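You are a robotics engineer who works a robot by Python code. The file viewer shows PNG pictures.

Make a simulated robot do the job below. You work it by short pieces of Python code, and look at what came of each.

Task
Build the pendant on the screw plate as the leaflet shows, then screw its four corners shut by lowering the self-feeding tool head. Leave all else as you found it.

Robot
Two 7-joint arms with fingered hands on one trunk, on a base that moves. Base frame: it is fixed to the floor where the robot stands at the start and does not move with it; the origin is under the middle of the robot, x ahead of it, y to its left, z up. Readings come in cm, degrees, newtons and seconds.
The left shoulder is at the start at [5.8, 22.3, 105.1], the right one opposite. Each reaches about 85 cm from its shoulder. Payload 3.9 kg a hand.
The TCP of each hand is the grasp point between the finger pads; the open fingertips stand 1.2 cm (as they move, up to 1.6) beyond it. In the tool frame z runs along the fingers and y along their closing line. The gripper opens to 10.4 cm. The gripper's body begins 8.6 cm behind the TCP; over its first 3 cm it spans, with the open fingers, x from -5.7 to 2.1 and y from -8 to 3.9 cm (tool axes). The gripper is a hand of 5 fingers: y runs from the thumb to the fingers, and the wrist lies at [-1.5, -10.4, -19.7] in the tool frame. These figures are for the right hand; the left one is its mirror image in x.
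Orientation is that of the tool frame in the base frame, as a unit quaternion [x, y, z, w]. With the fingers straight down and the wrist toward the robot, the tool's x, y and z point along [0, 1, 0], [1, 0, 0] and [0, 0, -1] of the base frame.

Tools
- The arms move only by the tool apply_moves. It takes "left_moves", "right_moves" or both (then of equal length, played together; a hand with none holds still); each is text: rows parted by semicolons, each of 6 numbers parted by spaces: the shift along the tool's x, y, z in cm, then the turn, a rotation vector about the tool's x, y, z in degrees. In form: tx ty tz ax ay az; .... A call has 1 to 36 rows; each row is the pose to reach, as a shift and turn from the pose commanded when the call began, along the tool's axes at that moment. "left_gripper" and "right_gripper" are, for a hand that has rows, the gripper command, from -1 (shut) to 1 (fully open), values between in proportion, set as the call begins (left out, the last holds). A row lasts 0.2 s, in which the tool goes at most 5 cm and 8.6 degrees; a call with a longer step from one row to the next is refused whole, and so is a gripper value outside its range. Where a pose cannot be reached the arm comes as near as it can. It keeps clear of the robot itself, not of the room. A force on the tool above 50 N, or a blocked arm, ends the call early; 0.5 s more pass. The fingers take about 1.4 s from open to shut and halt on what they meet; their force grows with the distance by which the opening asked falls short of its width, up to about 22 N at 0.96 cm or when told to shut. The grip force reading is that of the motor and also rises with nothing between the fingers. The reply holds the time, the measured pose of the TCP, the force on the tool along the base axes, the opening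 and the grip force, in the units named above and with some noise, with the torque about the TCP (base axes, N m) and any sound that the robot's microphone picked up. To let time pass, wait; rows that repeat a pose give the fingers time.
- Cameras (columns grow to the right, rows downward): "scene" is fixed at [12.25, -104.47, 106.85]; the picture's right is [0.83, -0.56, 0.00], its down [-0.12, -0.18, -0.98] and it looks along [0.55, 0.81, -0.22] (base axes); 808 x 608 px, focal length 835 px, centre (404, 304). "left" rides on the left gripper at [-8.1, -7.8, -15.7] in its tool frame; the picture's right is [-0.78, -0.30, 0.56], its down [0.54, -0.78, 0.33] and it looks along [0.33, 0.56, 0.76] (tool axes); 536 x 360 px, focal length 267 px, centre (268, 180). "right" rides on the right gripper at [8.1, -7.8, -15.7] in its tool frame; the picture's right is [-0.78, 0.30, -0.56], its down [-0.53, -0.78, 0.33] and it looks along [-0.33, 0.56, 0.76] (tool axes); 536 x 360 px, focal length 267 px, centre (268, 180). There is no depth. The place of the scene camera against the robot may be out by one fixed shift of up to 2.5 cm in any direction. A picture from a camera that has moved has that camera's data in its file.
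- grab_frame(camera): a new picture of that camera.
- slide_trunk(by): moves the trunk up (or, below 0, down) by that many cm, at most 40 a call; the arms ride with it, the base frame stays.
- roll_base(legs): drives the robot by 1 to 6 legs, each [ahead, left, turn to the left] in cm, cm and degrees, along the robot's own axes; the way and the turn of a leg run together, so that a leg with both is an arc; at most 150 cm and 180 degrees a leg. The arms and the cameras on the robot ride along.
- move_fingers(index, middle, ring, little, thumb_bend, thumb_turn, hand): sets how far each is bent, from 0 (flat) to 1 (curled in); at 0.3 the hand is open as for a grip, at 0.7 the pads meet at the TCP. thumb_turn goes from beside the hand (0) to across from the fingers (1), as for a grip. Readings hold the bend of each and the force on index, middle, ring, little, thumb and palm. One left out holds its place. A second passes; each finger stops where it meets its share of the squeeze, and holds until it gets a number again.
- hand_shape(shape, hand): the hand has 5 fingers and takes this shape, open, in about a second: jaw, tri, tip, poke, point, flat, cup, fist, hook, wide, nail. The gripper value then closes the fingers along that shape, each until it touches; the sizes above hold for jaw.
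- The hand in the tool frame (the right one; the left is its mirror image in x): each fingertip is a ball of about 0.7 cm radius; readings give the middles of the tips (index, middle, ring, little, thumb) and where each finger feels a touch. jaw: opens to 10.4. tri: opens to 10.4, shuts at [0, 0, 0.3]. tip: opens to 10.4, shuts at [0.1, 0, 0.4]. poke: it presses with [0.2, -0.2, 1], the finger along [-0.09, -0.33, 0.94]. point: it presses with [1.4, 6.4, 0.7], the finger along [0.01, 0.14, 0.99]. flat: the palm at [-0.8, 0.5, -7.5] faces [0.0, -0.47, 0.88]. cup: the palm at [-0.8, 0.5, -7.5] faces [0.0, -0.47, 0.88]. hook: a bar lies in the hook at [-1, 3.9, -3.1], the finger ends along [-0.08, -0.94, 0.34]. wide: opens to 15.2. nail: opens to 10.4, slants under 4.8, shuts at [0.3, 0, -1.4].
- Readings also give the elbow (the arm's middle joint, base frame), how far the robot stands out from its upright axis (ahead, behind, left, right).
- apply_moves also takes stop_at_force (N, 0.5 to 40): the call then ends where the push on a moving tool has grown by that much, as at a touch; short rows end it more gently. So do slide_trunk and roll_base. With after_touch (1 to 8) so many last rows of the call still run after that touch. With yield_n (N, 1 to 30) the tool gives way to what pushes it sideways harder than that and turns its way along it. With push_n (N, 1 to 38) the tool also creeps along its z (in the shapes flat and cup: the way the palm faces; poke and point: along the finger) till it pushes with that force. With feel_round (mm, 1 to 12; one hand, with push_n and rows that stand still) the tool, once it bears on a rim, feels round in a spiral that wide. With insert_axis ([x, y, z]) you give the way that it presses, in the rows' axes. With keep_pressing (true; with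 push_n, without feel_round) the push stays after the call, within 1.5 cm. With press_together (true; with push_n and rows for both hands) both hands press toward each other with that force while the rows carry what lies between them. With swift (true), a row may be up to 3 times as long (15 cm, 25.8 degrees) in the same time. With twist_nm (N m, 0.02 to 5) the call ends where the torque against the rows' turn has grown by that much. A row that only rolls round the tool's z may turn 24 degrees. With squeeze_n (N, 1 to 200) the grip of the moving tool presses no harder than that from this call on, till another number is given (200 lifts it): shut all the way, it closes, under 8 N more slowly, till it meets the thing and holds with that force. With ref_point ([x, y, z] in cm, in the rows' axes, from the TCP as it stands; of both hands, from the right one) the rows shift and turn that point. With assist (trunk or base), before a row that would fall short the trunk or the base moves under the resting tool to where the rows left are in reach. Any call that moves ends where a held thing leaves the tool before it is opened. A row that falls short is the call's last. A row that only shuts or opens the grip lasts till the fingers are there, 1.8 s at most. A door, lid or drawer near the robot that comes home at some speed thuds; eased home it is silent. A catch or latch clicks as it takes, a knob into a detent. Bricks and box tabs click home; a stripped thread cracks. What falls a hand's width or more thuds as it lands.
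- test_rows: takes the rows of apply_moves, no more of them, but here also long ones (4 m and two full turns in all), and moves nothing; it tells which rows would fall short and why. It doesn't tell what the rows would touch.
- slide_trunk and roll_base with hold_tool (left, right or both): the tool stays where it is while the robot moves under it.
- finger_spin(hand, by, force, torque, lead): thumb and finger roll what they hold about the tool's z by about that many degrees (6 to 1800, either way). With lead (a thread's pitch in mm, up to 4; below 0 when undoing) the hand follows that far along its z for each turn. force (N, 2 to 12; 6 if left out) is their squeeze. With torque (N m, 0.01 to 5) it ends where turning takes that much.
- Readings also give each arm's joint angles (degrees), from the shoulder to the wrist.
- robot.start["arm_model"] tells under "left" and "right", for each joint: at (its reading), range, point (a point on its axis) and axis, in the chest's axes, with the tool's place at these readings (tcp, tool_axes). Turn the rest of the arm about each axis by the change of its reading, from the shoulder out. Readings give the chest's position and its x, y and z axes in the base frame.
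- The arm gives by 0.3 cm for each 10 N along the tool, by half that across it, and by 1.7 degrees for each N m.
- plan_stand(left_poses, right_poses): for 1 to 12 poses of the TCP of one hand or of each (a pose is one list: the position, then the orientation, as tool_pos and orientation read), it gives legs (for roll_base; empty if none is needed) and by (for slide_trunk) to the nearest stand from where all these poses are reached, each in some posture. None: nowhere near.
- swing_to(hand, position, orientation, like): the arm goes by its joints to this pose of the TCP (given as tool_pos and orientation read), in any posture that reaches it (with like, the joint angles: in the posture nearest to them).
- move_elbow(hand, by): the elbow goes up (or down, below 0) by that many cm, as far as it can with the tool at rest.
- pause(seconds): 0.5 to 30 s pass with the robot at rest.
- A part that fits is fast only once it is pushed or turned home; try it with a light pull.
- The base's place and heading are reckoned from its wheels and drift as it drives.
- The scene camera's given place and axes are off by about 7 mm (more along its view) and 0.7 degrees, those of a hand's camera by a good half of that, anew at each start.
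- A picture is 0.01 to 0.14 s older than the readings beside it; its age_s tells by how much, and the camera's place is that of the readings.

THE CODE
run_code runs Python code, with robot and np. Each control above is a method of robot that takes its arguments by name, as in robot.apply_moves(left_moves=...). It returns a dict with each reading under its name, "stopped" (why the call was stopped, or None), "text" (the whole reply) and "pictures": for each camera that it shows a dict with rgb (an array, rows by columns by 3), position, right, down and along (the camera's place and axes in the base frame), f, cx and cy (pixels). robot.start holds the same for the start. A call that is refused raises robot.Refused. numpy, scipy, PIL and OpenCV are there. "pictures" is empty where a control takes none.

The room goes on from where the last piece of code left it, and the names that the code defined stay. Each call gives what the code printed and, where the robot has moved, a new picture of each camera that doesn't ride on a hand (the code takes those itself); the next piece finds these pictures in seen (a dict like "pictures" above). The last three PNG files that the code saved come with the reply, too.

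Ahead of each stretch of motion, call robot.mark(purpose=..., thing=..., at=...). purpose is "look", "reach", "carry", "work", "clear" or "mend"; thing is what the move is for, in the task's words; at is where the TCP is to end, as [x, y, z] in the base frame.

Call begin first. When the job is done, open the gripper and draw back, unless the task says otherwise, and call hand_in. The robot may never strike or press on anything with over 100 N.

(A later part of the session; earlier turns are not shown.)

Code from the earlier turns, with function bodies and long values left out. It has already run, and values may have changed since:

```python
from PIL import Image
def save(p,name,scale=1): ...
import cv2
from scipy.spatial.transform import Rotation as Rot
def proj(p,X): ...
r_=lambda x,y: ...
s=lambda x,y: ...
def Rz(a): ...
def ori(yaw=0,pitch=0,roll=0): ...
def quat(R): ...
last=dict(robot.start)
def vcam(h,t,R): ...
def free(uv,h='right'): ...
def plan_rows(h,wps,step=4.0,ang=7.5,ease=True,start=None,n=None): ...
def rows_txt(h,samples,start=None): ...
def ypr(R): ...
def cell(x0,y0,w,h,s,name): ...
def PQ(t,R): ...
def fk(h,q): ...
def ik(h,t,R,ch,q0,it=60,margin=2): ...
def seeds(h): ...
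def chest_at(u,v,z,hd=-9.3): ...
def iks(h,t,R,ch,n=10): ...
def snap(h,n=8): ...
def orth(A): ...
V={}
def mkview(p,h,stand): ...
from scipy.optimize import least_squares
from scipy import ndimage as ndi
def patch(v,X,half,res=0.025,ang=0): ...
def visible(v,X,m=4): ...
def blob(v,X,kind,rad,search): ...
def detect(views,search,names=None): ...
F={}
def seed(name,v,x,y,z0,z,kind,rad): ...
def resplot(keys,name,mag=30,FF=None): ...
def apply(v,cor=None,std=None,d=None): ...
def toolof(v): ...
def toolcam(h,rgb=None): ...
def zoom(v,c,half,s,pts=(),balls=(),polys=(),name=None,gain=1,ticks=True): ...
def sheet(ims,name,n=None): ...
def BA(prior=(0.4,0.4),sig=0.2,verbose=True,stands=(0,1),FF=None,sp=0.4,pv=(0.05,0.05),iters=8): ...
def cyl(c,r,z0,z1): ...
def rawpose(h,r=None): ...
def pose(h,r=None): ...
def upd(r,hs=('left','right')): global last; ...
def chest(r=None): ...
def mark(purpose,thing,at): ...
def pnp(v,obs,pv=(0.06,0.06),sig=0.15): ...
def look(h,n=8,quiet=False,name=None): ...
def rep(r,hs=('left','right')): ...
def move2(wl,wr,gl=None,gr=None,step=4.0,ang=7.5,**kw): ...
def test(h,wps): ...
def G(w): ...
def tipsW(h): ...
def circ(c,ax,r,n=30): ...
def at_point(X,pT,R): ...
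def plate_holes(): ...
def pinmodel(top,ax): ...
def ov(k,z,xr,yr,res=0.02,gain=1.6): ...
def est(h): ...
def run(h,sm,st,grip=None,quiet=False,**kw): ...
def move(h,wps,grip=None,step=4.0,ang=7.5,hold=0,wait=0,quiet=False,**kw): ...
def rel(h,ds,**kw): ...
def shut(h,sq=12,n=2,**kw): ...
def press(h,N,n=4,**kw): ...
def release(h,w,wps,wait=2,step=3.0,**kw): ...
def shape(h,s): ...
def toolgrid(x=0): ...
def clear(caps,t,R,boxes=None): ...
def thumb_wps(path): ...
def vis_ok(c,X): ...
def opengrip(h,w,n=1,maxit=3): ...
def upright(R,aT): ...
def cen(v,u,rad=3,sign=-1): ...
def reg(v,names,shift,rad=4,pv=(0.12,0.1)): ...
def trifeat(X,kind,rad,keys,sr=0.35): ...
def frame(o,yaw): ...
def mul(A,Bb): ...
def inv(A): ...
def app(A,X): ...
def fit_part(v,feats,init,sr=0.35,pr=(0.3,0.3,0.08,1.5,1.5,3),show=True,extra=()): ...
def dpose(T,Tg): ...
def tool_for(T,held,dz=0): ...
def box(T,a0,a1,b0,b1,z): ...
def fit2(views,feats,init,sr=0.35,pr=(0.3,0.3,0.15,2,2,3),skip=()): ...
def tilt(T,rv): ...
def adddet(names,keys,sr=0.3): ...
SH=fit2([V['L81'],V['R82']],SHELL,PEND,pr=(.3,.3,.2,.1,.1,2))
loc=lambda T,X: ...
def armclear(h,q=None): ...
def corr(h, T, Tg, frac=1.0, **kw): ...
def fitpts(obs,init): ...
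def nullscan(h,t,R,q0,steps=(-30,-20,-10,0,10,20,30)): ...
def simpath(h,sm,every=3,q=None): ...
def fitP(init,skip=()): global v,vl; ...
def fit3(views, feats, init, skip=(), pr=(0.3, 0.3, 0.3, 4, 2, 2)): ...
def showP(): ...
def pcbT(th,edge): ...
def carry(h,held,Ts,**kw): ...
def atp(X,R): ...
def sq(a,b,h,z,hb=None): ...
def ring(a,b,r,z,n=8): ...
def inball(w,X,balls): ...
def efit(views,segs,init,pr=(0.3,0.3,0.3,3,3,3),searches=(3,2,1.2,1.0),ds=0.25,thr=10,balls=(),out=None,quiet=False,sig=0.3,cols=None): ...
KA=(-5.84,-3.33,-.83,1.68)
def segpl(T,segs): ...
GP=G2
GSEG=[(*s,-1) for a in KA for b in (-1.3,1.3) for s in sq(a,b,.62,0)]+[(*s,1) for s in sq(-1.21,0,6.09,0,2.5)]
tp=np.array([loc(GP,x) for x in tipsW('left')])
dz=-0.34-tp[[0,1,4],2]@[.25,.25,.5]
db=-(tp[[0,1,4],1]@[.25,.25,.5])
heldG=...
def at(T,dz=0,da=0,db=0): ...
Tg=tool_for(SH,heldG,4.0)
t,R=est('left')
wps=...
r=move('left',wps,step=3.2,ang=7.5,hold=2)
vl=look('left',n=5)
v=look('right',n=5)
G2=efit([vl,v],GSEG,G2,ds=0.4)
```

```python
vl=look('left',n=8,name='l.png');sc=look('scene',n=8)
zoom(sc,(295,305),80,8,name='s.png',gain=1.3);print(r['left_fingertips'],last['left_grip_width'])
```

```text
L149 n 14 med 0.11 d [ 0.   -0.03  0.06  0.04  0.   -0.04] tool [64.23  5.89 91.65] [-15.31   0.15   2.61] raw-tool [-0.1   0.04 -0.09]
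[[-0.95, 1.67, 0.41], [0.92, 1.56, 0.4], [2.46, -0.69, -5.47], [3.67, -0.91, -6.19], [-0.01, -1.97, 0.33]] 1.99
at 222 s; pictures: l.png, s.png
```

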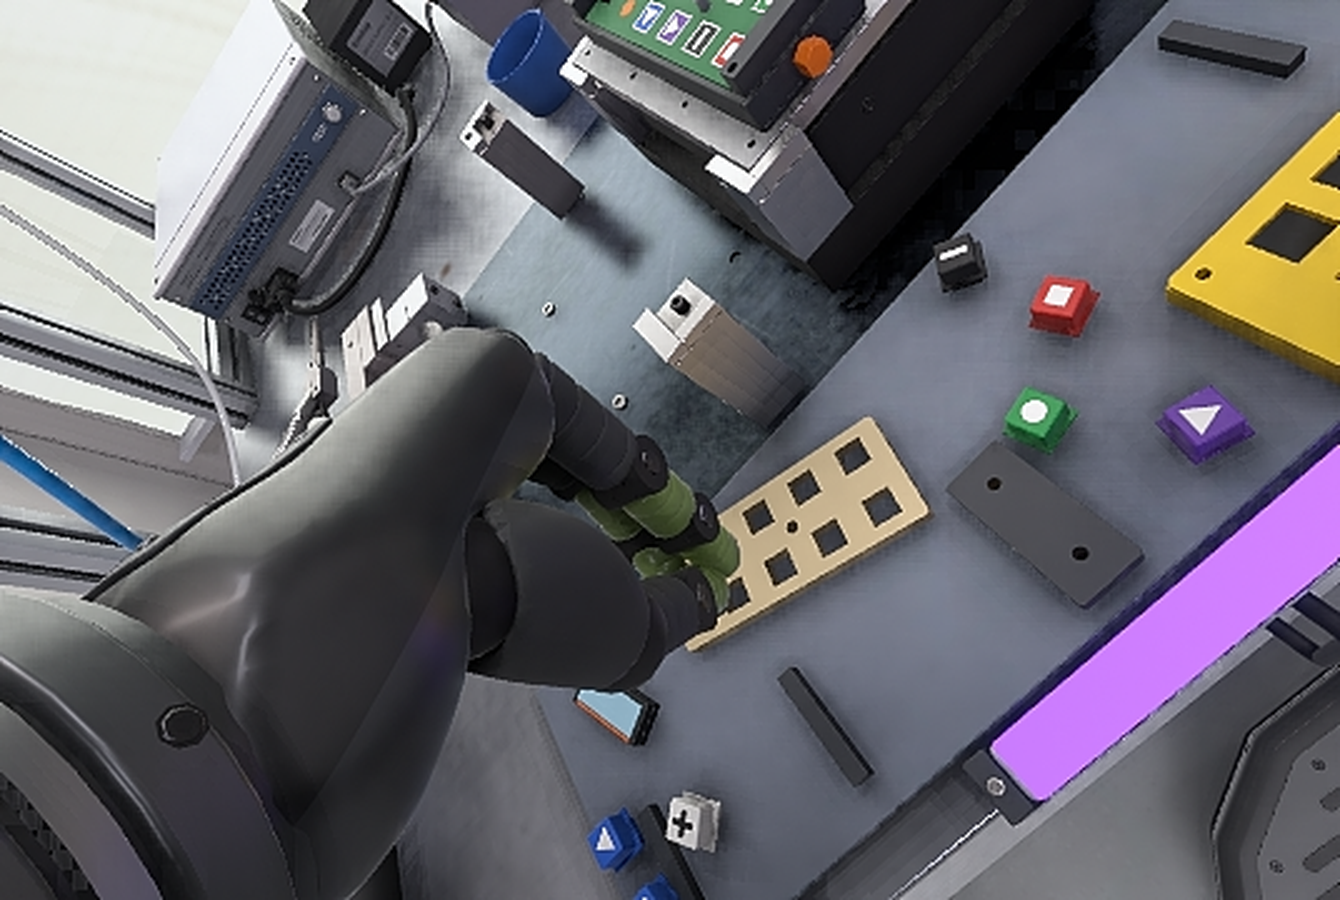

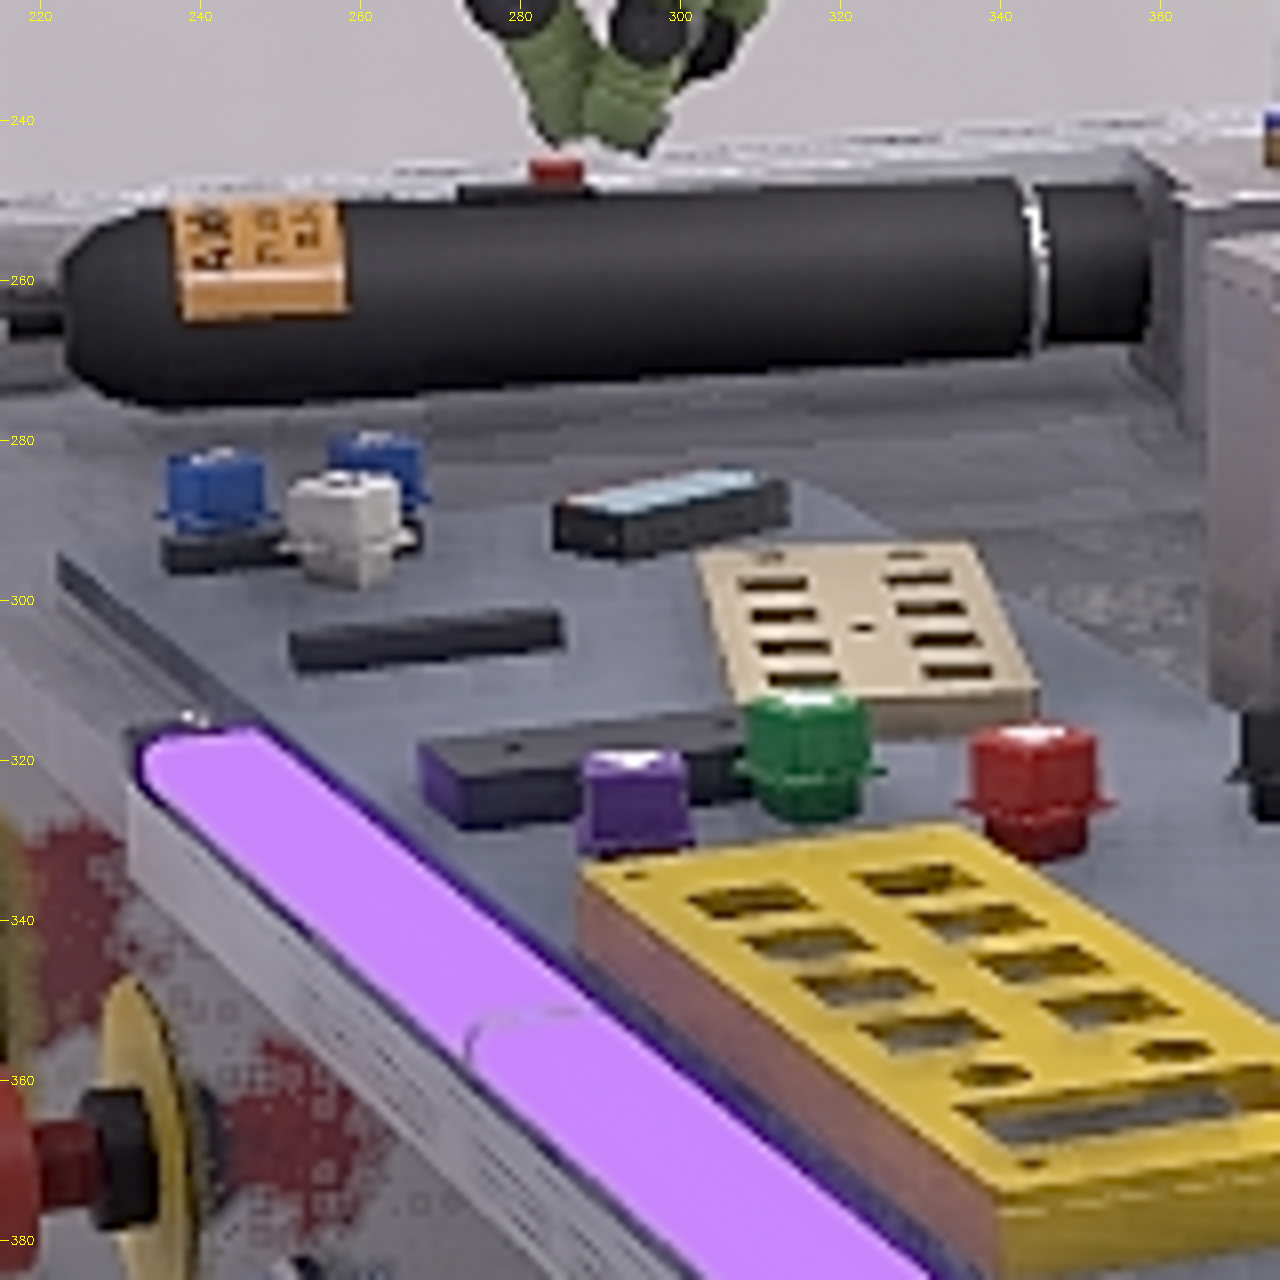

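```python
w=V['L147']
ob=[(w,np.array([*m,0]),np.array([235,145])+np.array(o)/6) for m,o in [((-7.3,-2.5),(675,124)),((-7.3,2.5),(822,355)),((-2.1,0),(489,393)),((2.9,0),(281,525)),((3.98,-1.3),(217,495))]]
ob+=[(sc,np.array([*m,0]),np.array([215,225])+np.array(o)/8) for m,o in [((-7.3,-2.5),(1042,690)),((4.88,-2.5),(973,540)),((4.88,2.5),(695,548)),((-2.1,0),(862,628))]]
GP=fitpts(ob,frame([68,7,82],80));GP=efit([w,vl],GSEG,GP,ds=0.4);print(GP[0],Rot.from_matrix(GP[1]).as_euler('ZYX',degrees=True))
print(box(GP,-7.3,4.88,-2.5,2.5,0))
def orange(w):
    im=w['rgb'].astype(int);m=(im[...,0]>im[...,1]*1.45)&(im[...,1]>im[...,2]*1.25)&(im[...,0]>70)
    lb,n=ndi.label(m);return [(np.round(ndi.center_of_mass(lb==i)[::-1]),int((lb==i).sum())) for i in range(1,n+1) if (lb==i).sum()>=3]
v=look('right',n=8)
for w in (V['L147'],vl,v,sc): print(w['h'],orange(w))
save(sc,'s.png',2);save(V['L147'],'l.png',2.5)
```

```text
rms 0.29314555276742277
efit d [-0.07  0.01  0.12 -0.59 -0.15 -0.31] [(158, 0.05), (147, 0.07)]
[68.7   6.64 82.08] [74.63  0.23  0.06]
[[69.18 -1.06 82.11]
 [72.41 10.69 82.06]
 [67.59 12.01 82.06]
 [64.36  0.27 82.11]]
R151 n 17 med 0.13 d [-0.06  0.02  0.03  0.01 -0.07 -0.02] tool [ 72.03 -17.98  99.06] [10.22  0.24  0.47] raw-tool [-0.26  0.1   0.  ]
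left [(array([325.,  22.]), 195)]
left [(array([325.,  22.]), 193), (array([535.,  88.]), 3), (array([482., 108.]), 4), (array([479., 110.]), 3)]
right [(array([242.,  78.]), 5), (array([184., 148.]), 146)]
scene [(array([248., 254.]), 68), (array([425., 256.]), 76), (array([240., 258.]), 3), (array([248., 261.]), 53), (array([599., 330.]), 47), (array([218., 335.]), 14), (array([206., 339.]), 48), (array([325., 334.]), 6), (array([312., 336.]), 3), (array([292., 338.]), 6), (array([342., 339.]), 9), (array([209., 341.]), 3), (array([316., 341.]), 5), (array([322., 343.]), 3), (array([340., 344.]), 7), (array([349., 345.]), 13), (array([325., 346.]), 5), (array([304., 348.]), 4), (array([329., 348.]), 4), (array([358., 351.]), 8), (array([327., 365.]), 63), (array([358., 356.]), 3), (array([341., 359.]), 3), (array([372., 358.]), 4), (array([211., 359.]), 3), (array([217., 362.]), 10), (array([357., 360.]), 3), (array([374., 362.]), 21), (array([432., 364.]), 8), (array([506., 374.]), 10), (array([486., 399.]), 8), (array([479., 418.]), 4), (array([578., 503.]), 7)]
at 222 s; pictures: s.png, l.png
```

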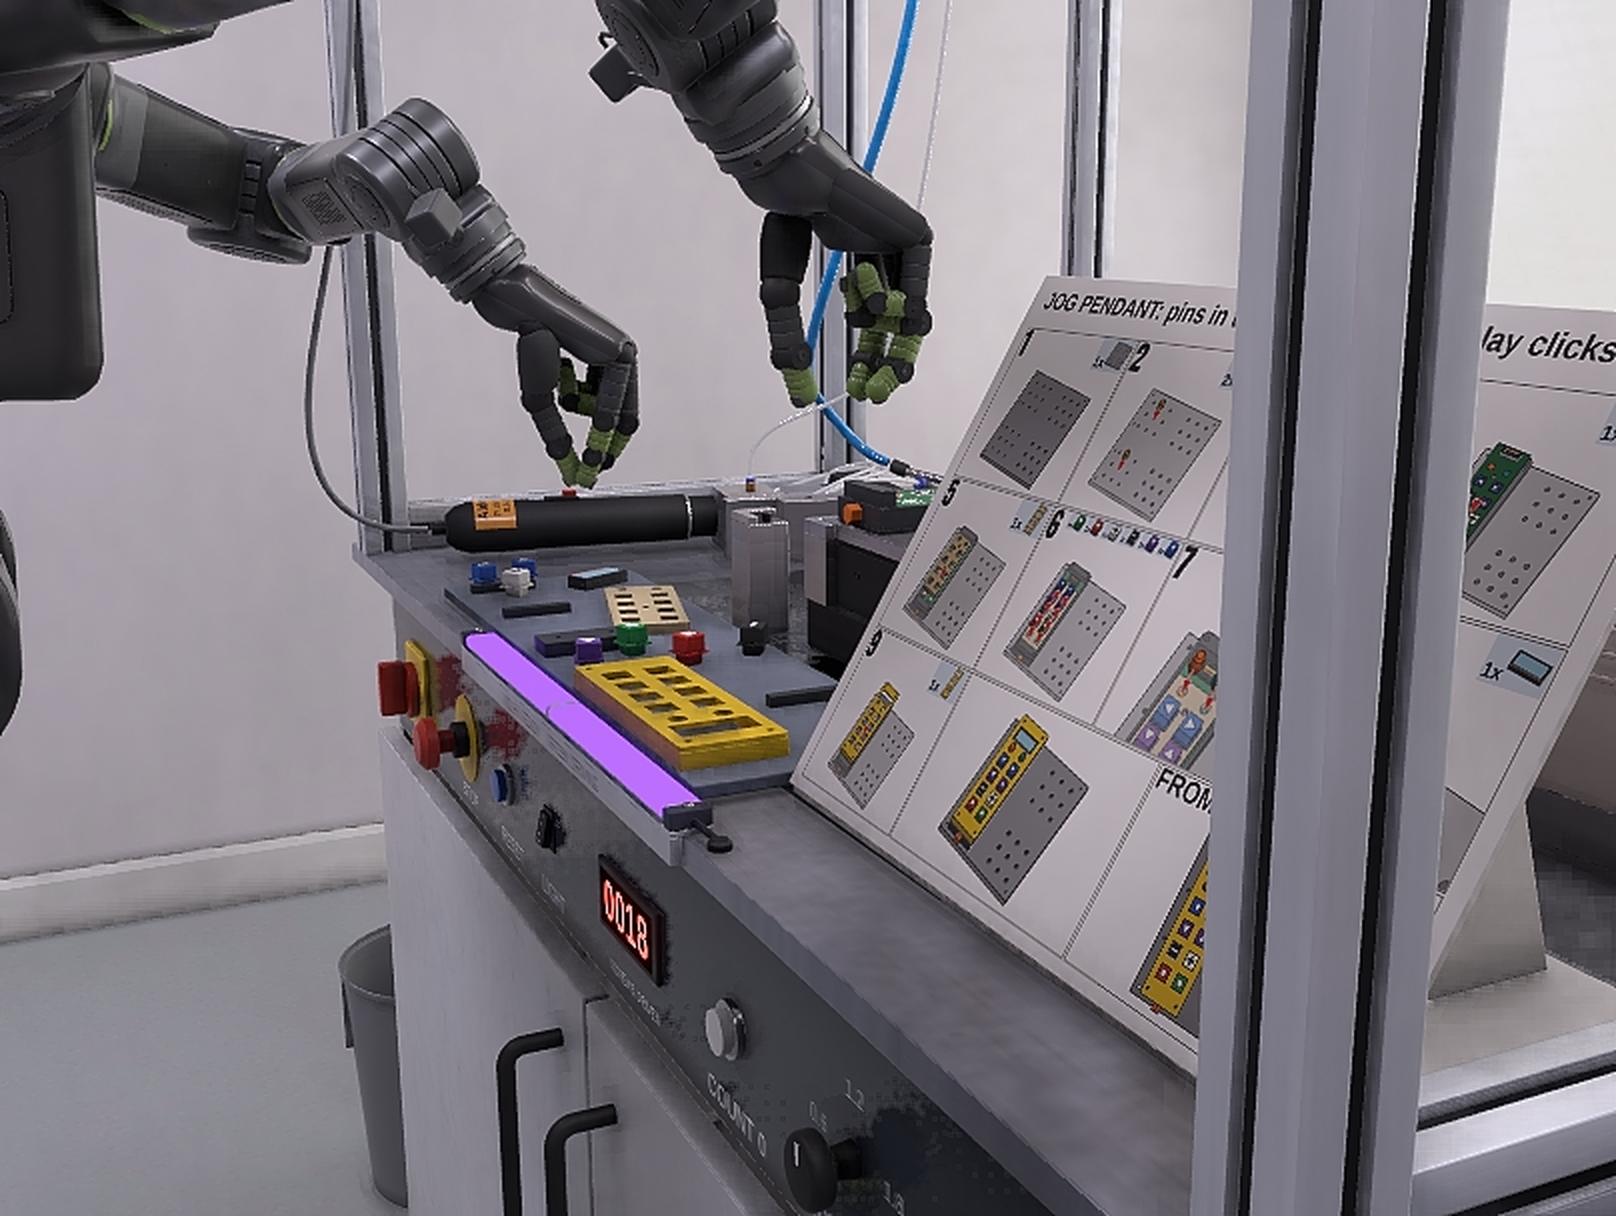

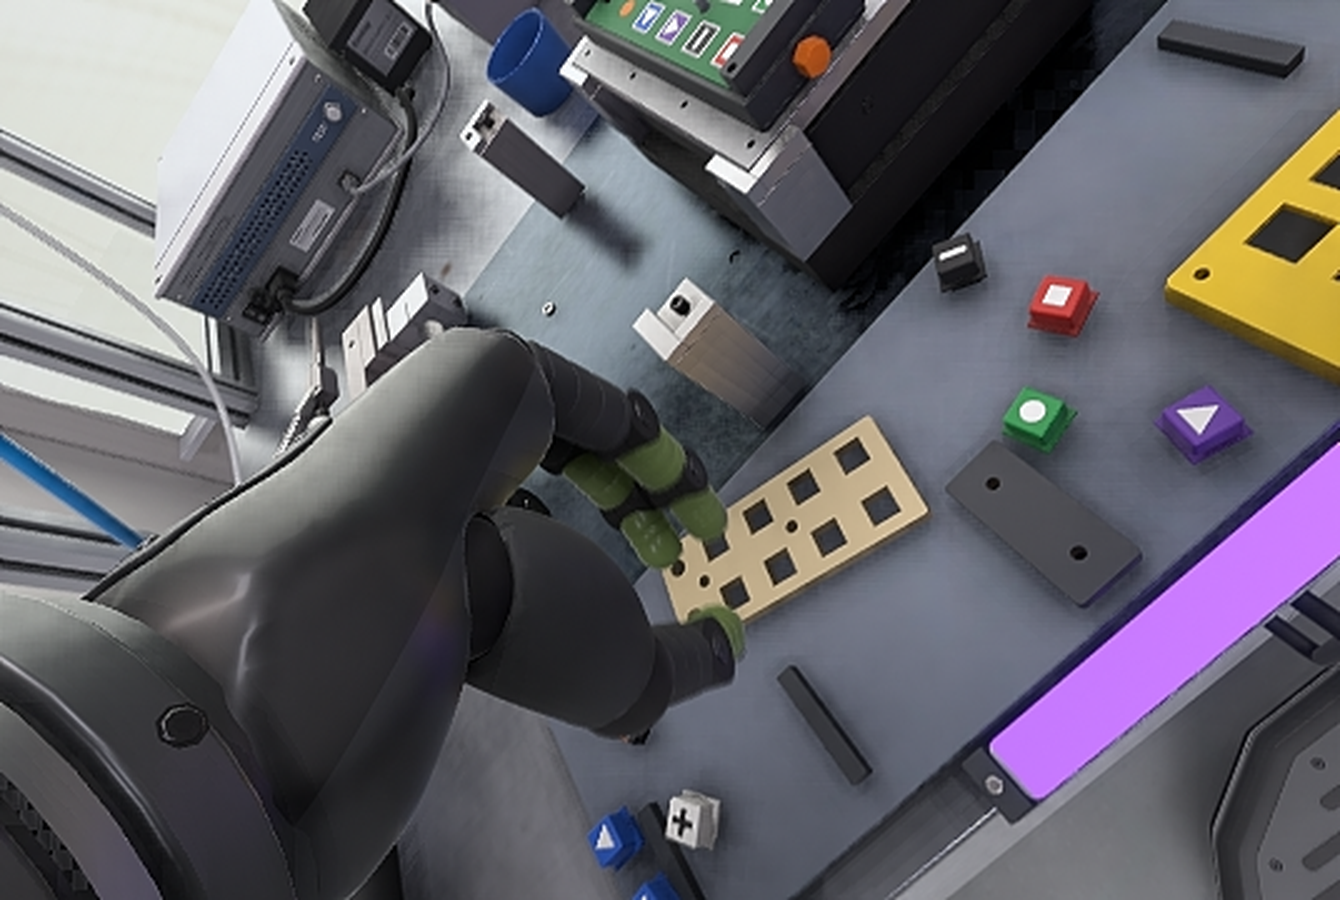

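```python
GP2=efit([V['L147'],vl,sc],GSEG,GP,ds=0.4,pr=(0.3,0.3,0.3,0.3,0.3,3));print(GP2[0],Rot.from_matrix(GP2[1]).as_euler('ZYX',degrees=True))
edge=lambda u,z:np.array([[u,-10,z],[u,21,z]])
ims=[]
for w in (V['L141'],V['L143'],V['R113'],sc):
    ims.append(zoom(w,proj(w,[72.2,12 if w['h']!='left' else 3,81.15]),40,8,polys=[edge(72.25,81.15),edge(72.25,80.5)],gain=1.5))
sheet(ims,'z.png',2)
Image.fromarray(ov(V['R113'],80.5,(68,100),(-4,32),res=0.03,gain=1.8)).save('z2.png')
```

```text
efit d [ 0.07  0.03 -0.14  0.26 -0.4   0.14] [(158, 0.08), (149, 0.09), (179, 0.11)]
[68.77  6.67 81.94] [74.77 -0.12 -0.25]
at 222 s; pictures: z.png, z2.png
```

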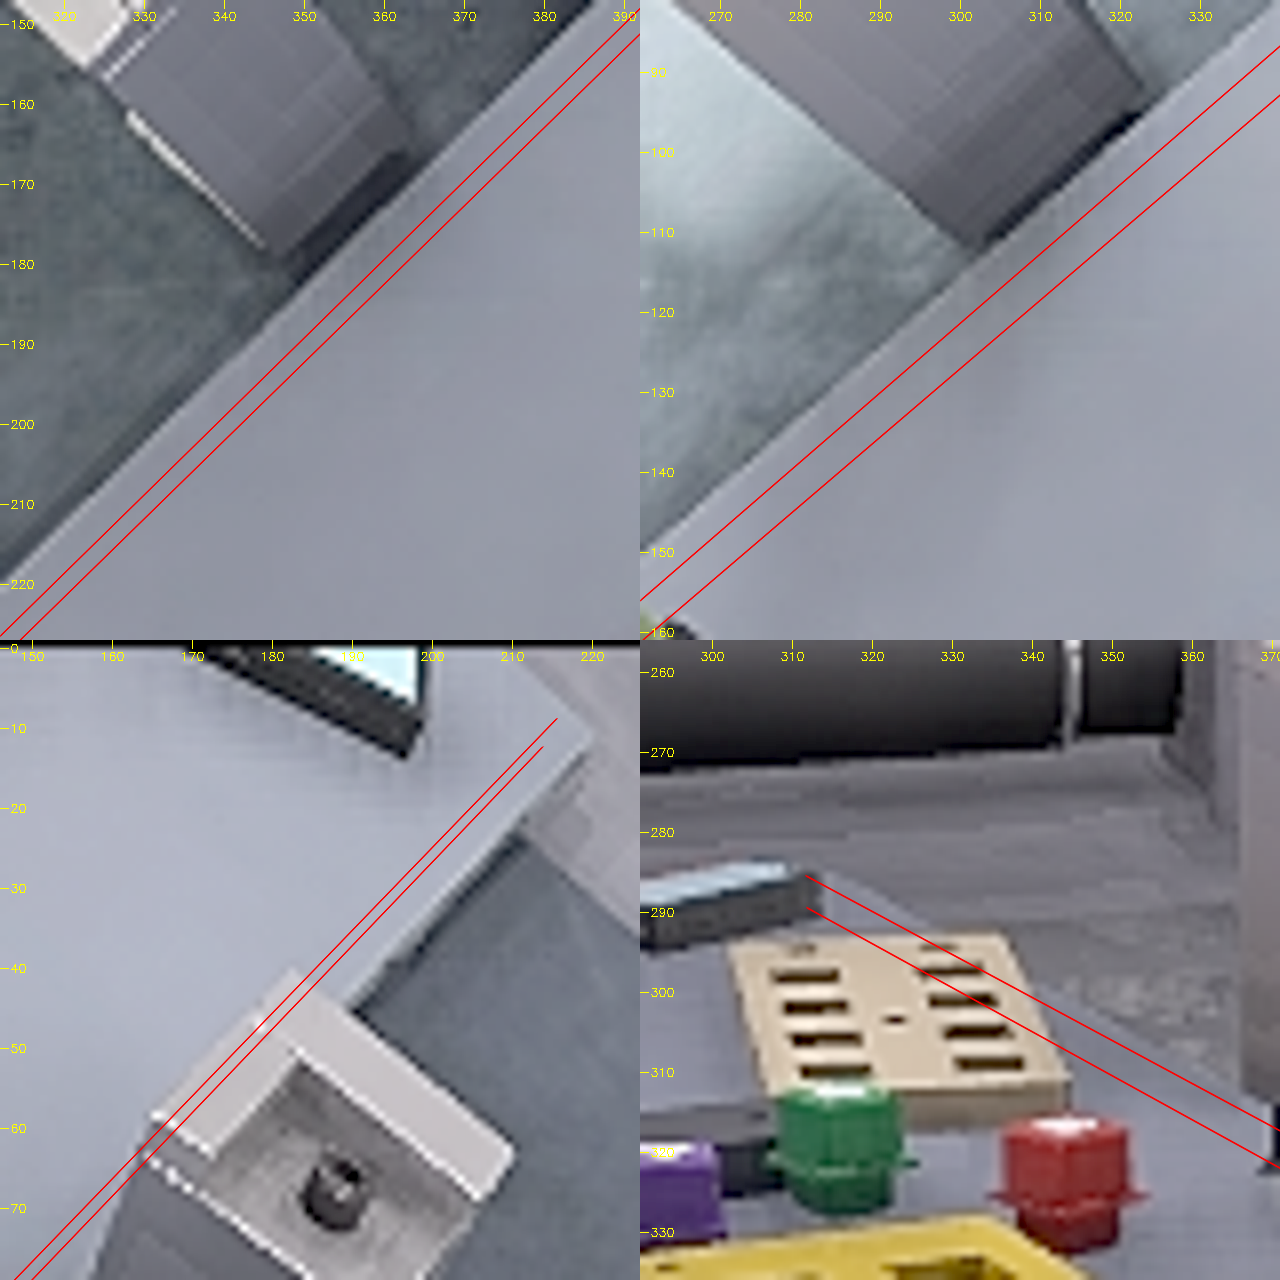

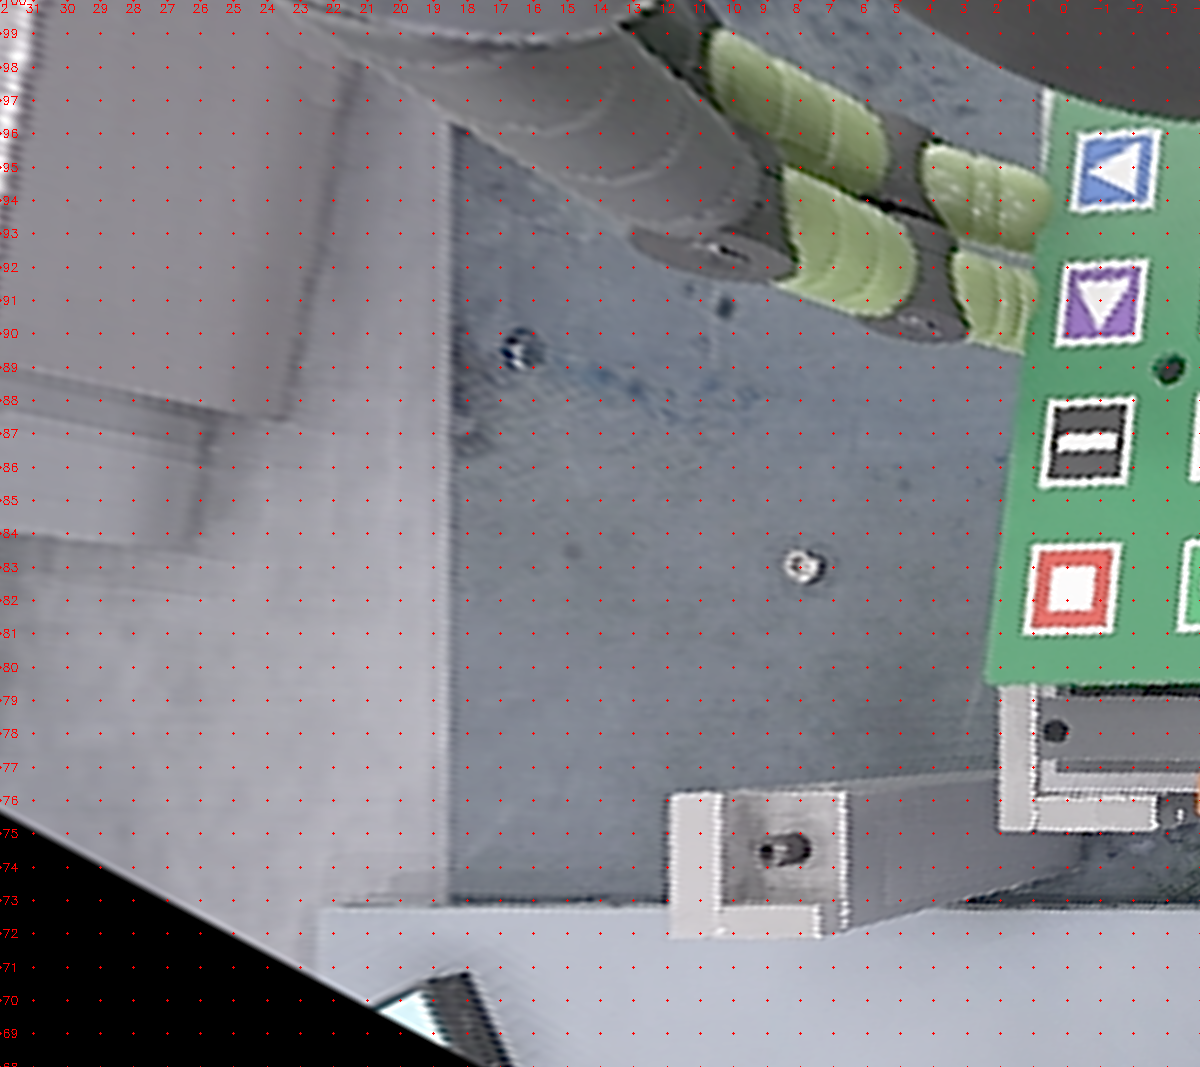

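```python
GP=(np.array([68.77,6.67,81.93]),Rz(74.75) if np.shape(Rz(1))==(3,3) else None)
Tg=mul(GP,(np.array([0.45,0.1,0.45]),ori(-90,0,0)));print(Tg[0],ypr(Tg[1]))
mark('mend','guide plate',Tg[0])
r=move('left',[(Tg[0]+[0,0,2.5],Tg[1])],grip=G(6.1),step=1.6,hold=2)
r=opengrip('left',6.1)
vl=look('left',name='l.png');G2=efit([vl,V['L147'],sc],GSEG,GP,ds=0.4,pr=(0.3,0.3,0.05,0.2,0.2,3));print(dpose(G2,GP))
print([loc(GP,x) for x in tipsW('left')]);print(orange(vl))
```

```text
[68.79  7.13 82.38] [-15.25  -0.     0.  ]
left t=224.1 [68.78  7.12 84.88] ypr [-15.45  -0.29   0.19] F [0.2  0.03 0.4 ] T [ 0.01  0.03 -0.01] w 6.23 g 0.0 ff [0.1, 0.0, 0.1, 0.0, 0.1, 0.1] q [66.8, 52.5, -85.7, 123.4, 35.6, -66.4, 63.8] elb [ 47.48  39.04 108.08]
  >> left_mean force [0.56, -0.11, -0.31]
open 224.4 6.23 0.1 [0.0, 0.1, 0.1, 0.0, 0.0, 0.0] [-0.82, 3.82, 0.4] [0.01, -3.89, 0.29]
L152 n 5 med 0.09 d [-0.02 -0.06 -0.08  0.04  0.03  0.04] tool [68.78  7.08 84.9 ] [-15.44  -0.35   0.21] raw-tool [-0.02  0.02 -0.02]
efit d [ 0.   -0.01  0.02  0.05 -0.25 -0.02] [(161, 0.09), (158, 0.09), (179, 0.1)]
[ 0.   -0.01  0.02  0.05 -0.25 -0.02]
[array([-0.43, -3.72,  2.54]), array([ 1.29, -3.59,  2.51]), array([2.91, 0.77, 8.58]), array([4.14, 0.87, 9.12]), array([0.42, 3.99, 2.7 ])]
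[(array([207., 318.]), 3), (array([210., 319.]), 5), (array([217., 326.]), 11), (array([224., 332.]), 29)]
at 224 s; pictures: scene, l.png
```

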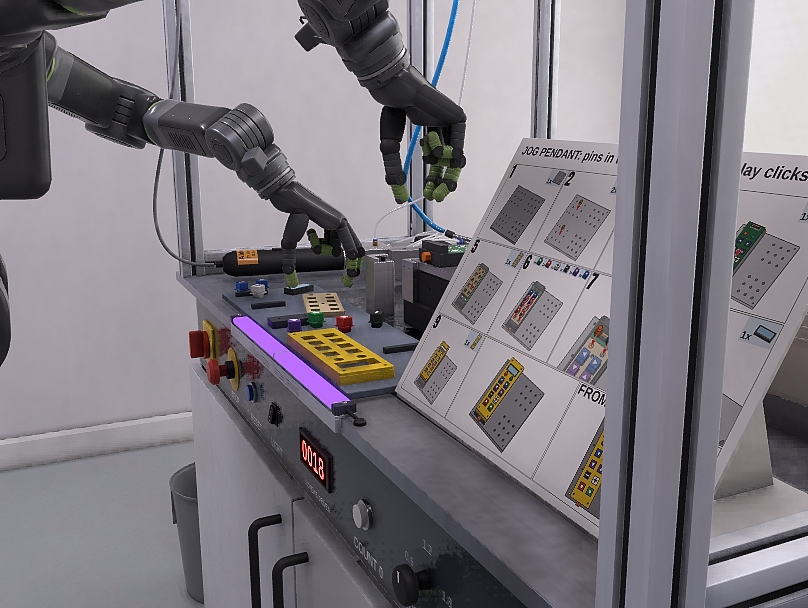

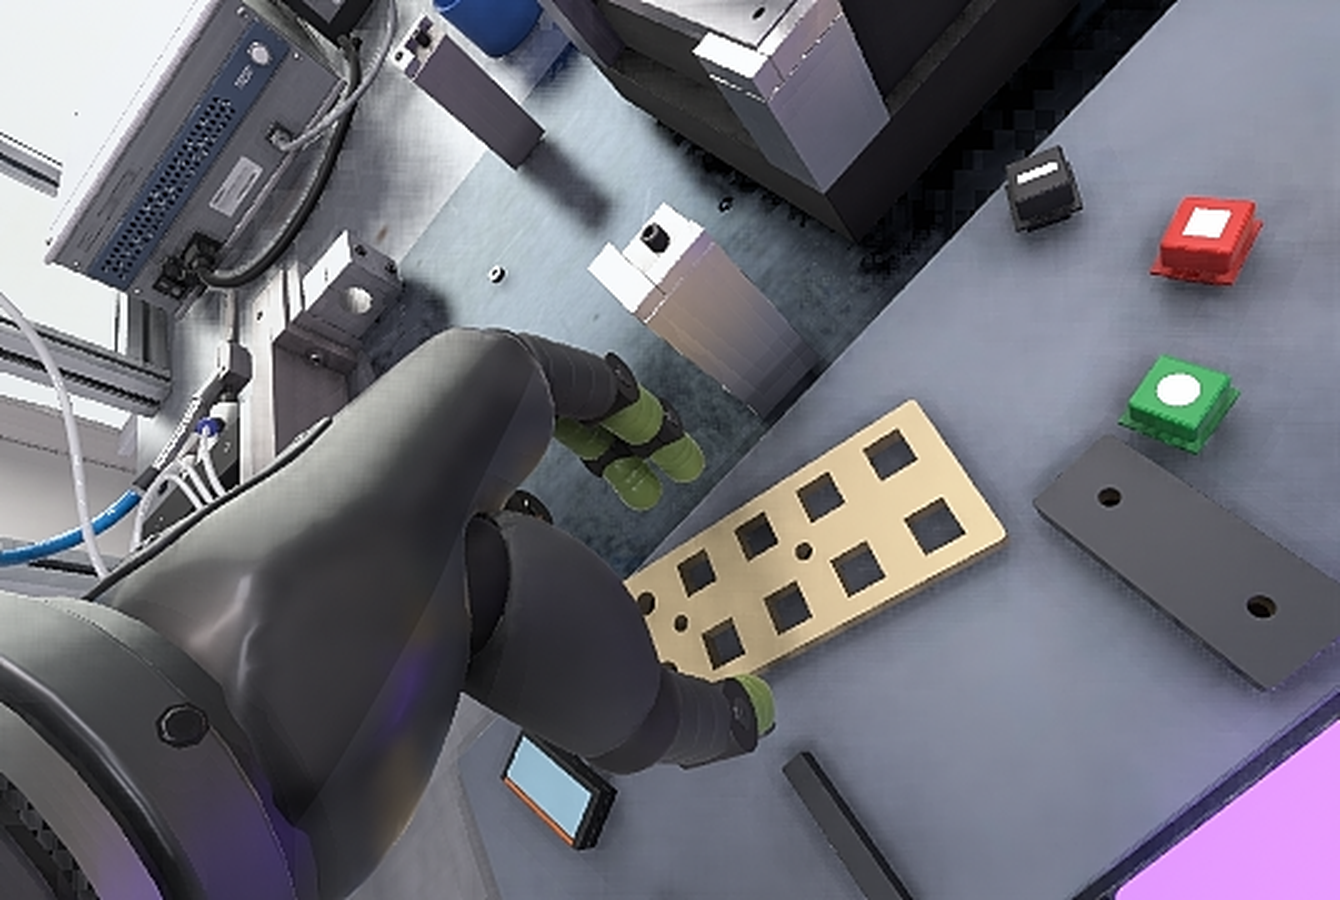

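```python
Tg=mul(GP,(np.array([0.45,0.2,0.15]),ori(-90,0.2,0)))
st=est('left');d=Tg[0]-vl['tool'][0]
r=move('left',[(st[0]+d+[0,0,0.6],Tg[1]),(st[0]+d+[0,0,0.4],Tg[1]),(st[0]+d+[0,0,0.2],Tg[1]),(st[0]+d,Tg[1])],step=0.7,hold=2,stop_at_force=2.5)
vl=look('left',n=4);print([loc(GP,x) for x in tipsW('left')])
sc=look('scene');zoom(sc,(325,295),45,12,name='s.png',gain=1.4);
```

```text
STOPPED: stopped in row 8 (left hand): the force on the tool changed by as much as was asked; the commanded pose now lies on the row's line, as far along as the tool got
left t=226.5 [68.77  7.3  82.24] ypr [-15.04   0.41   0.01] F [-0.02 -0.51  0.3 ] T [ 0.02 -0.01  0.02] w 6.03 g 0.0 ff [0.0, 0.1, 0.0, 0.1, 0.1, 0.1] q [63.0, 52.1, -86.4, 121.7, 30.3, -63.9, 65.6] elb [ 46.79  38.84 106.57]
  >> stopped in row 8 (left hand) the force on the tool changed by as much as was asked; the commanded pose now lies on the row's line, as far along as the tool got
L153 n 5 med 0.05 d [ 0.06 -0.03 -0.04  0.04  0.    0.02] tool [68.75  7.11 82.3 ] [-14.96   0.5   -0.04] raw-tool [ 0.02  0.19 -0.06]
[array([-0.38, -3.69,  0.01]), array([ 1.34, -3.54, -0.04]), array([2.95, 0.92, 5.96]), array([4.18, 1.04, 6.5 ]), array([0.38, 3.91, 0.03])]
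at 227 s; pictures: scene, s.png
```

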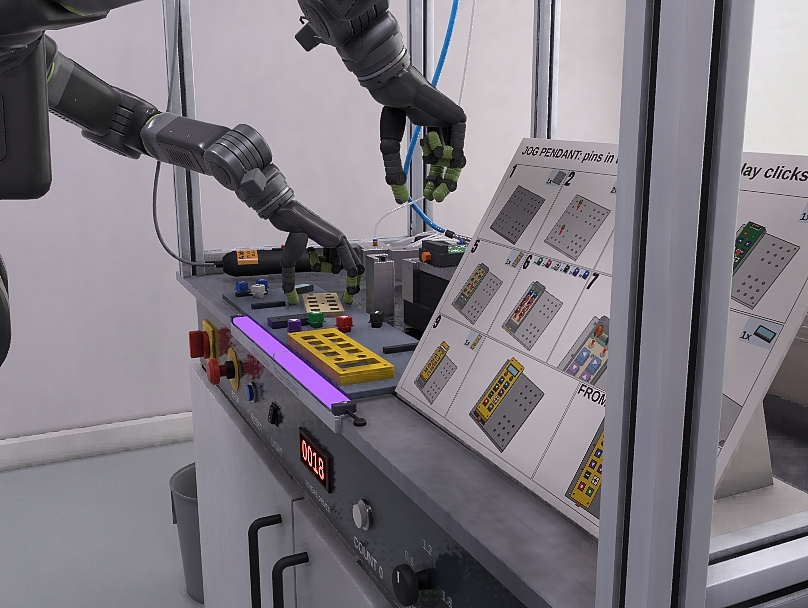

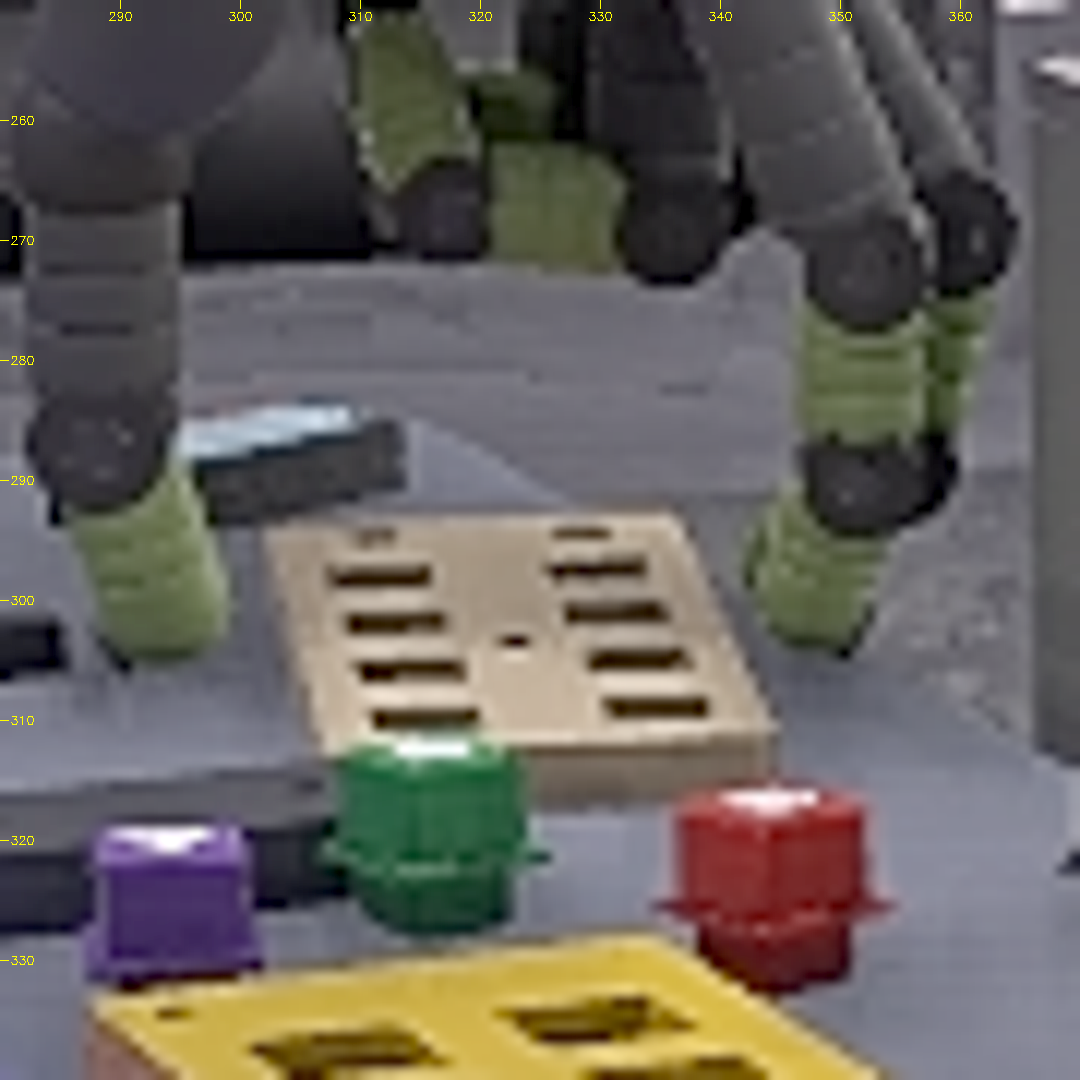

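```python
r=shut('left',3,3)
for i in range(2):
    if r['left_finger forces'][4]>1.5: break
    r=shut('left',3,2)
vl=look('left',n=4);G2=efit([vl],GSEG,GP,ds=0.4,pr=(0.3,0.3,0.05,0.5,0.5,3));print(dpose(G2,GP))
heldG=mul(inv(vl['tool']),G2);print(heldG[0])
z=G2[0][2]+0.1
Ts=[(np.array([u,w,z]),Rz(y)) for u,w,y in [(70,8.2,56),(71.6,9.3,37),(73.4,9.7,18.5),(75.2,9.8,0)]]
r=carry('left',heldG,Ts,step=1.0,ang=6.5,hold=1,stop_at_force=6)
print(r['left_fingertips'])
vl=look('left',n=4,name='l.png');G2=efit([vl],GSEG,mul(vl['tool'],heldG),ds=0.4);print(dpose(G2,Ts[-1]))
print([loc(G2,x) for x in tipsW('left')]);print(orange(vl))
```

```text
left t=228.1 [68.72  7.15 82.36] ypr [-15.04   0.57   0.04] F [-1.   -0.06  0.1 ] T [ 0.01  0.02 -0.02] w 4.53 g 3.4 ff [1.5, 1.4, 0.0, 0.1, 3.2, 0.1] q [63.1, 52.1, -86.4, 121.6, 30.4, -63.8, 65.5] elb [ 47.12  39.13 106.87]
  >> left_mean force [-0.04, 0.26, 0.7]
  >> left_touch [[-0.85, 2.52, 0.48], [0.91, 2.41, 0.47], None, None, [0.0, -2.51, 0.39]]
[[-0.92, 2.99, 0.42], [0.91, 3.04, 0.44], [2.48, -0.62, -6.03], [3.6, -0.83, -6.58], [0.03, -3.14, 0.37]]
L155 n 5 med 0.13 d [-0.04  0.02 -0.04  0.02  0.01  0.05] tool [68.79  7.15 82.37] [-14.94   0.57  -0.02] raw-tool [-0.07  0.   -0.01]
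efit d [-0.12  0.01  0.06 -0.23 -0.02  0.93] [(152, 0.06)]
[-0.12  0.01  0.06 -0.23 -0.02  0.93]
[-0.49 -0.02  0.38]
left t=231.8 [75.69  9.74 82.54] ypr [-90.67   0.56   0.16] F [ 0.36  0.26 -0.4 ] T [-0.01 -0.01 -0.02] w 4.69 g 2.7 ff [1.5, 1.5, 0.1, 0.1, 2.7, 0.0] q [73.9, 44.0, -87.6, 78.3, 114.7, -59.1, -69.6] elb [ 51.74  35.56 109.51]
  >> left_touch [[-0.81, 2.34, 0.48], [0.9, 2.34, 0.46], None, None, [0.16, -2.63, 0.54]]
[[-0.83, 2.98, 0.42], [0.91, 3.04, 0.44], [2.48, -0.57, -6.12], [3.57, -0.59, -6.7], [0.1, -3.14, 0.26]]
L156 n 16 med 0.22 d [ 0.11 -0.    0.   -0.06 -0.03  0.03] tool [75.64  9.75 82.57] [-90.72   0.57   0.09] raw-tool [ 0.05 -0.01 -0.03]
efit d [ 0.05  0.04  0.03 -0.42 -0.48 -0.74] [(144, 0.08)]
[-0.    0.01  0.12 -0.49 -0.37 -0.85]
[array([-0.39, -3.04, -0.06]), array([ 1.35, -3.1 , -0.09]), array([2.95, 0.52, 6.46]), array([4.04, 0.55, 7.03]), array([0.53, 3.08, 0.09])]
[(array([156.,  42.]), 134), (array([452., 301.]), 352)]
at 232 s; pictures: scene, l.png
```

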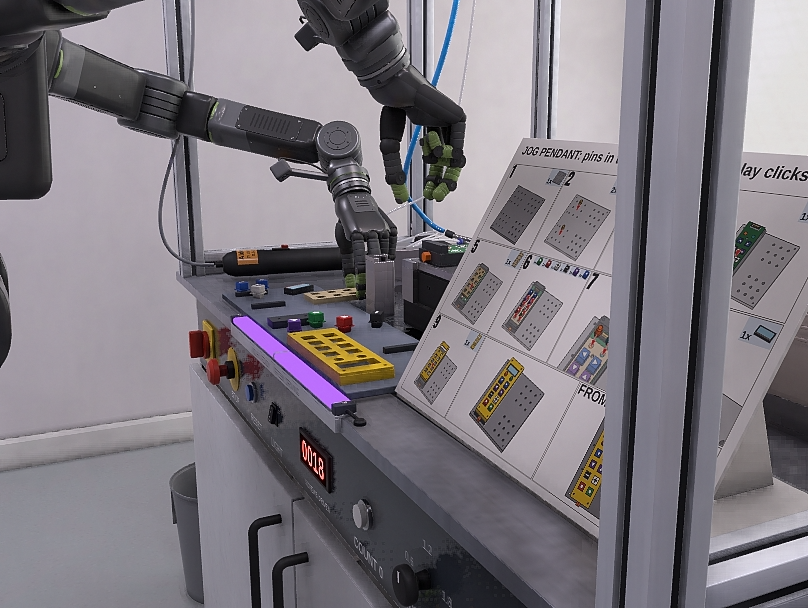

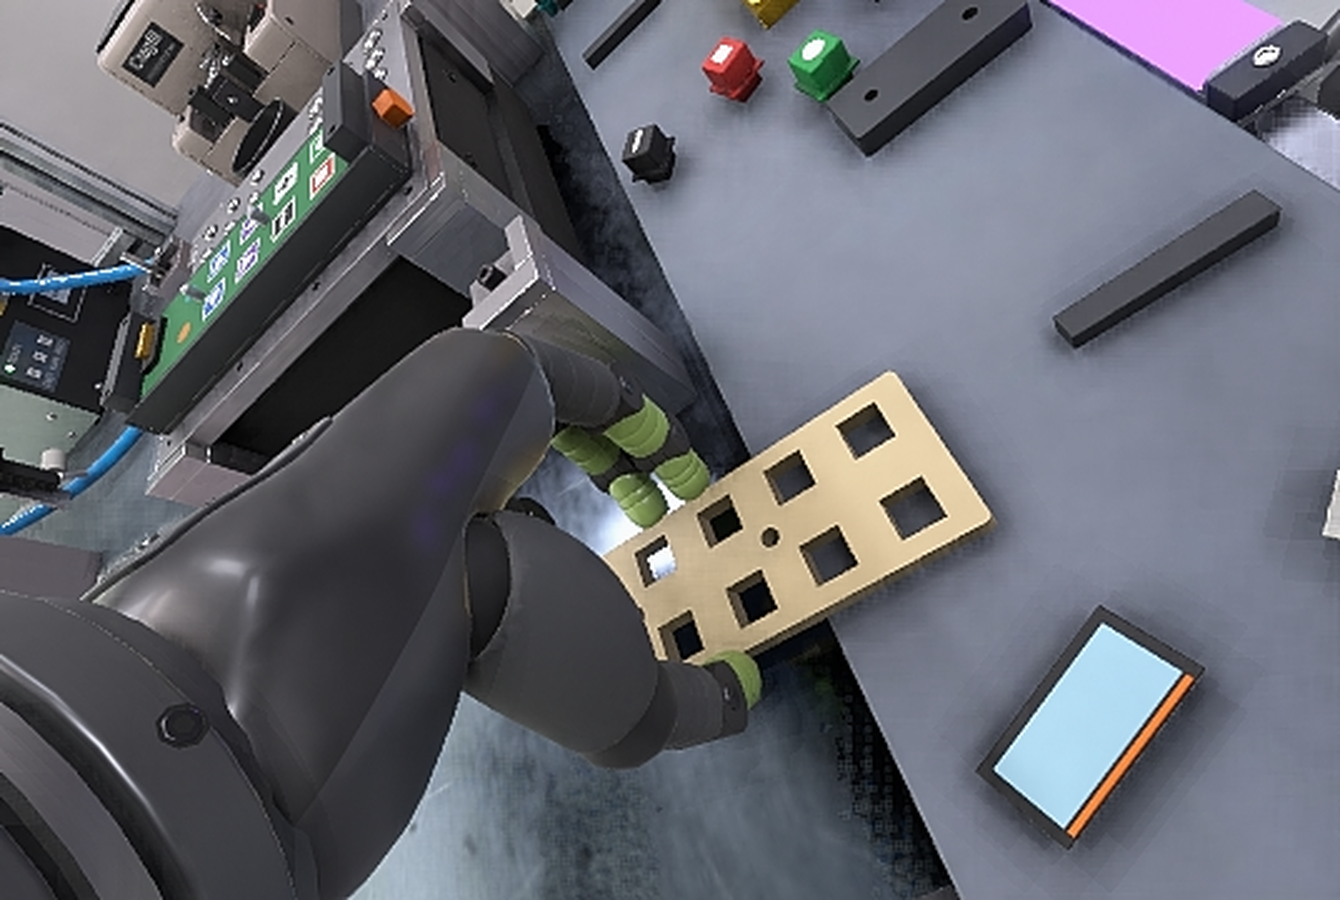

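```python
heldG=mul(inv(vl['tool']),(G2[0]-[0,0,0.05],G2[1]))
Ry=lambda a:Rot.from_euler('y',a,degrees=True).as_matrix()
Tt=(np.array([75.26,9.8,81.76]),Ry(4.6))
r=carry('left',heldG,[Tt],step=0.2,ang=2,hold=1,stop_at_force=3)
r=opengrip('left',5.8,n=1,maxit=2)
vl=look('left',n=5);sc=look('scene');GP=efit([vl,sc],GSEG,Tt,ds=0.4);print(GP[0],Rot.from_matrix(GP[1]).as_euler('ZYX',degrees=True))
print([loc(GP,x) for x in tipsW('left')])
Tg=mul(GP,(np.array([-0.75,0.12,0.1]),ori(-90,0.7,0)));print(Tg[0])
r=corr('left',vl['tool'],Tg,step=0.4,hold=2,stop_at_force=2.5)
vl=look('left',n=5);print([loc(GP,x) for x in tipsW('left')])
```

```text
left t=233.0 [75.81  9.69 81.91] ypr [-89.64   0.04  -4.94] F [0.14 1.04 1.  ] T [-0.01 -0.01  0.  ] w 4.75 g 3.3 ff [1.3, 1.6, 0.1, 0.1, 3.2, 0.0] q [73.9, 41.0, -87.6, 72.6, 116.7, -63.5, -68.8] elb [ 53.05  34.02 109.17]
  >> left_touch [[-0.91, 2.35, 0.38], [0.92, 2.31, 0.36], None, None, [-0.04, -2.6, 0.36]]
open 234.5 5.68 0.1 [0.0, 0.0, 0.0, 0.0, 0.0, 0.1] [-0.88, 3.66, 0.4] [0.11, -3.66, 0.33]
L157 n 14 med 0.19 d [ 0.05 -0.03  0.15  0.08 -0.02 -0.04] tool [75.74  9.73 82.  ] [-89.61   0.05  -5.  ] raw-tool [ 0.05 -0.04 -0.1 ]
efit d [ 0.04 -0.04 -0.07 -0.08  1.69  0.84] [(150, 0.09), (127, 0.24)]
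[75.3   9.76 81.69] [ 0.83  6.29 -0.06]
[array([-0.49, -3.69, -0.06]), array([ 1.24, -3.56, -0.06]), array([2.8 , 0.66, 6.  ]), array([4.  , 0.57, 6.68]), array([0.55, 3.62, 0.04])]
[74.56  9.87 81.87]
left t=235.8 [74.62 10.04 81.82] ypr [-89.27   0.55  -5.82] F [-0.07 -0.82 -0.4 ] T [-0.06  0.01  0.  ] w 5.69 g 0.1 ff [0.1, 0.0, 0.0, 0.0, 0.1, 0.1] q [73.1, 42.6, -87.3, 74.8, 117.1, -63.2, -68.0] elb [ 52.49  34.69 109.03]
  >> left_mean force [0.06, -0.01, -0.16]
L159 n 14 med 0.23 d [-0.03 -0.04  0.03  0.06  0.   -0.05] tool [74.63  9.97 81.85] [-89.12   0.67  -5.99] raw-tool [-0.    0.07 -0.03]
[array([-1.56, -3.44, -0.28]), array([ 0.17, -3.3 , -0.3 ]), array([1.85, 0.91, 5.61]), array([2.86, 1.08, 6.29]), array([-0.56,  3.88, -0.28])]
at 236 s; pictures: scene
```

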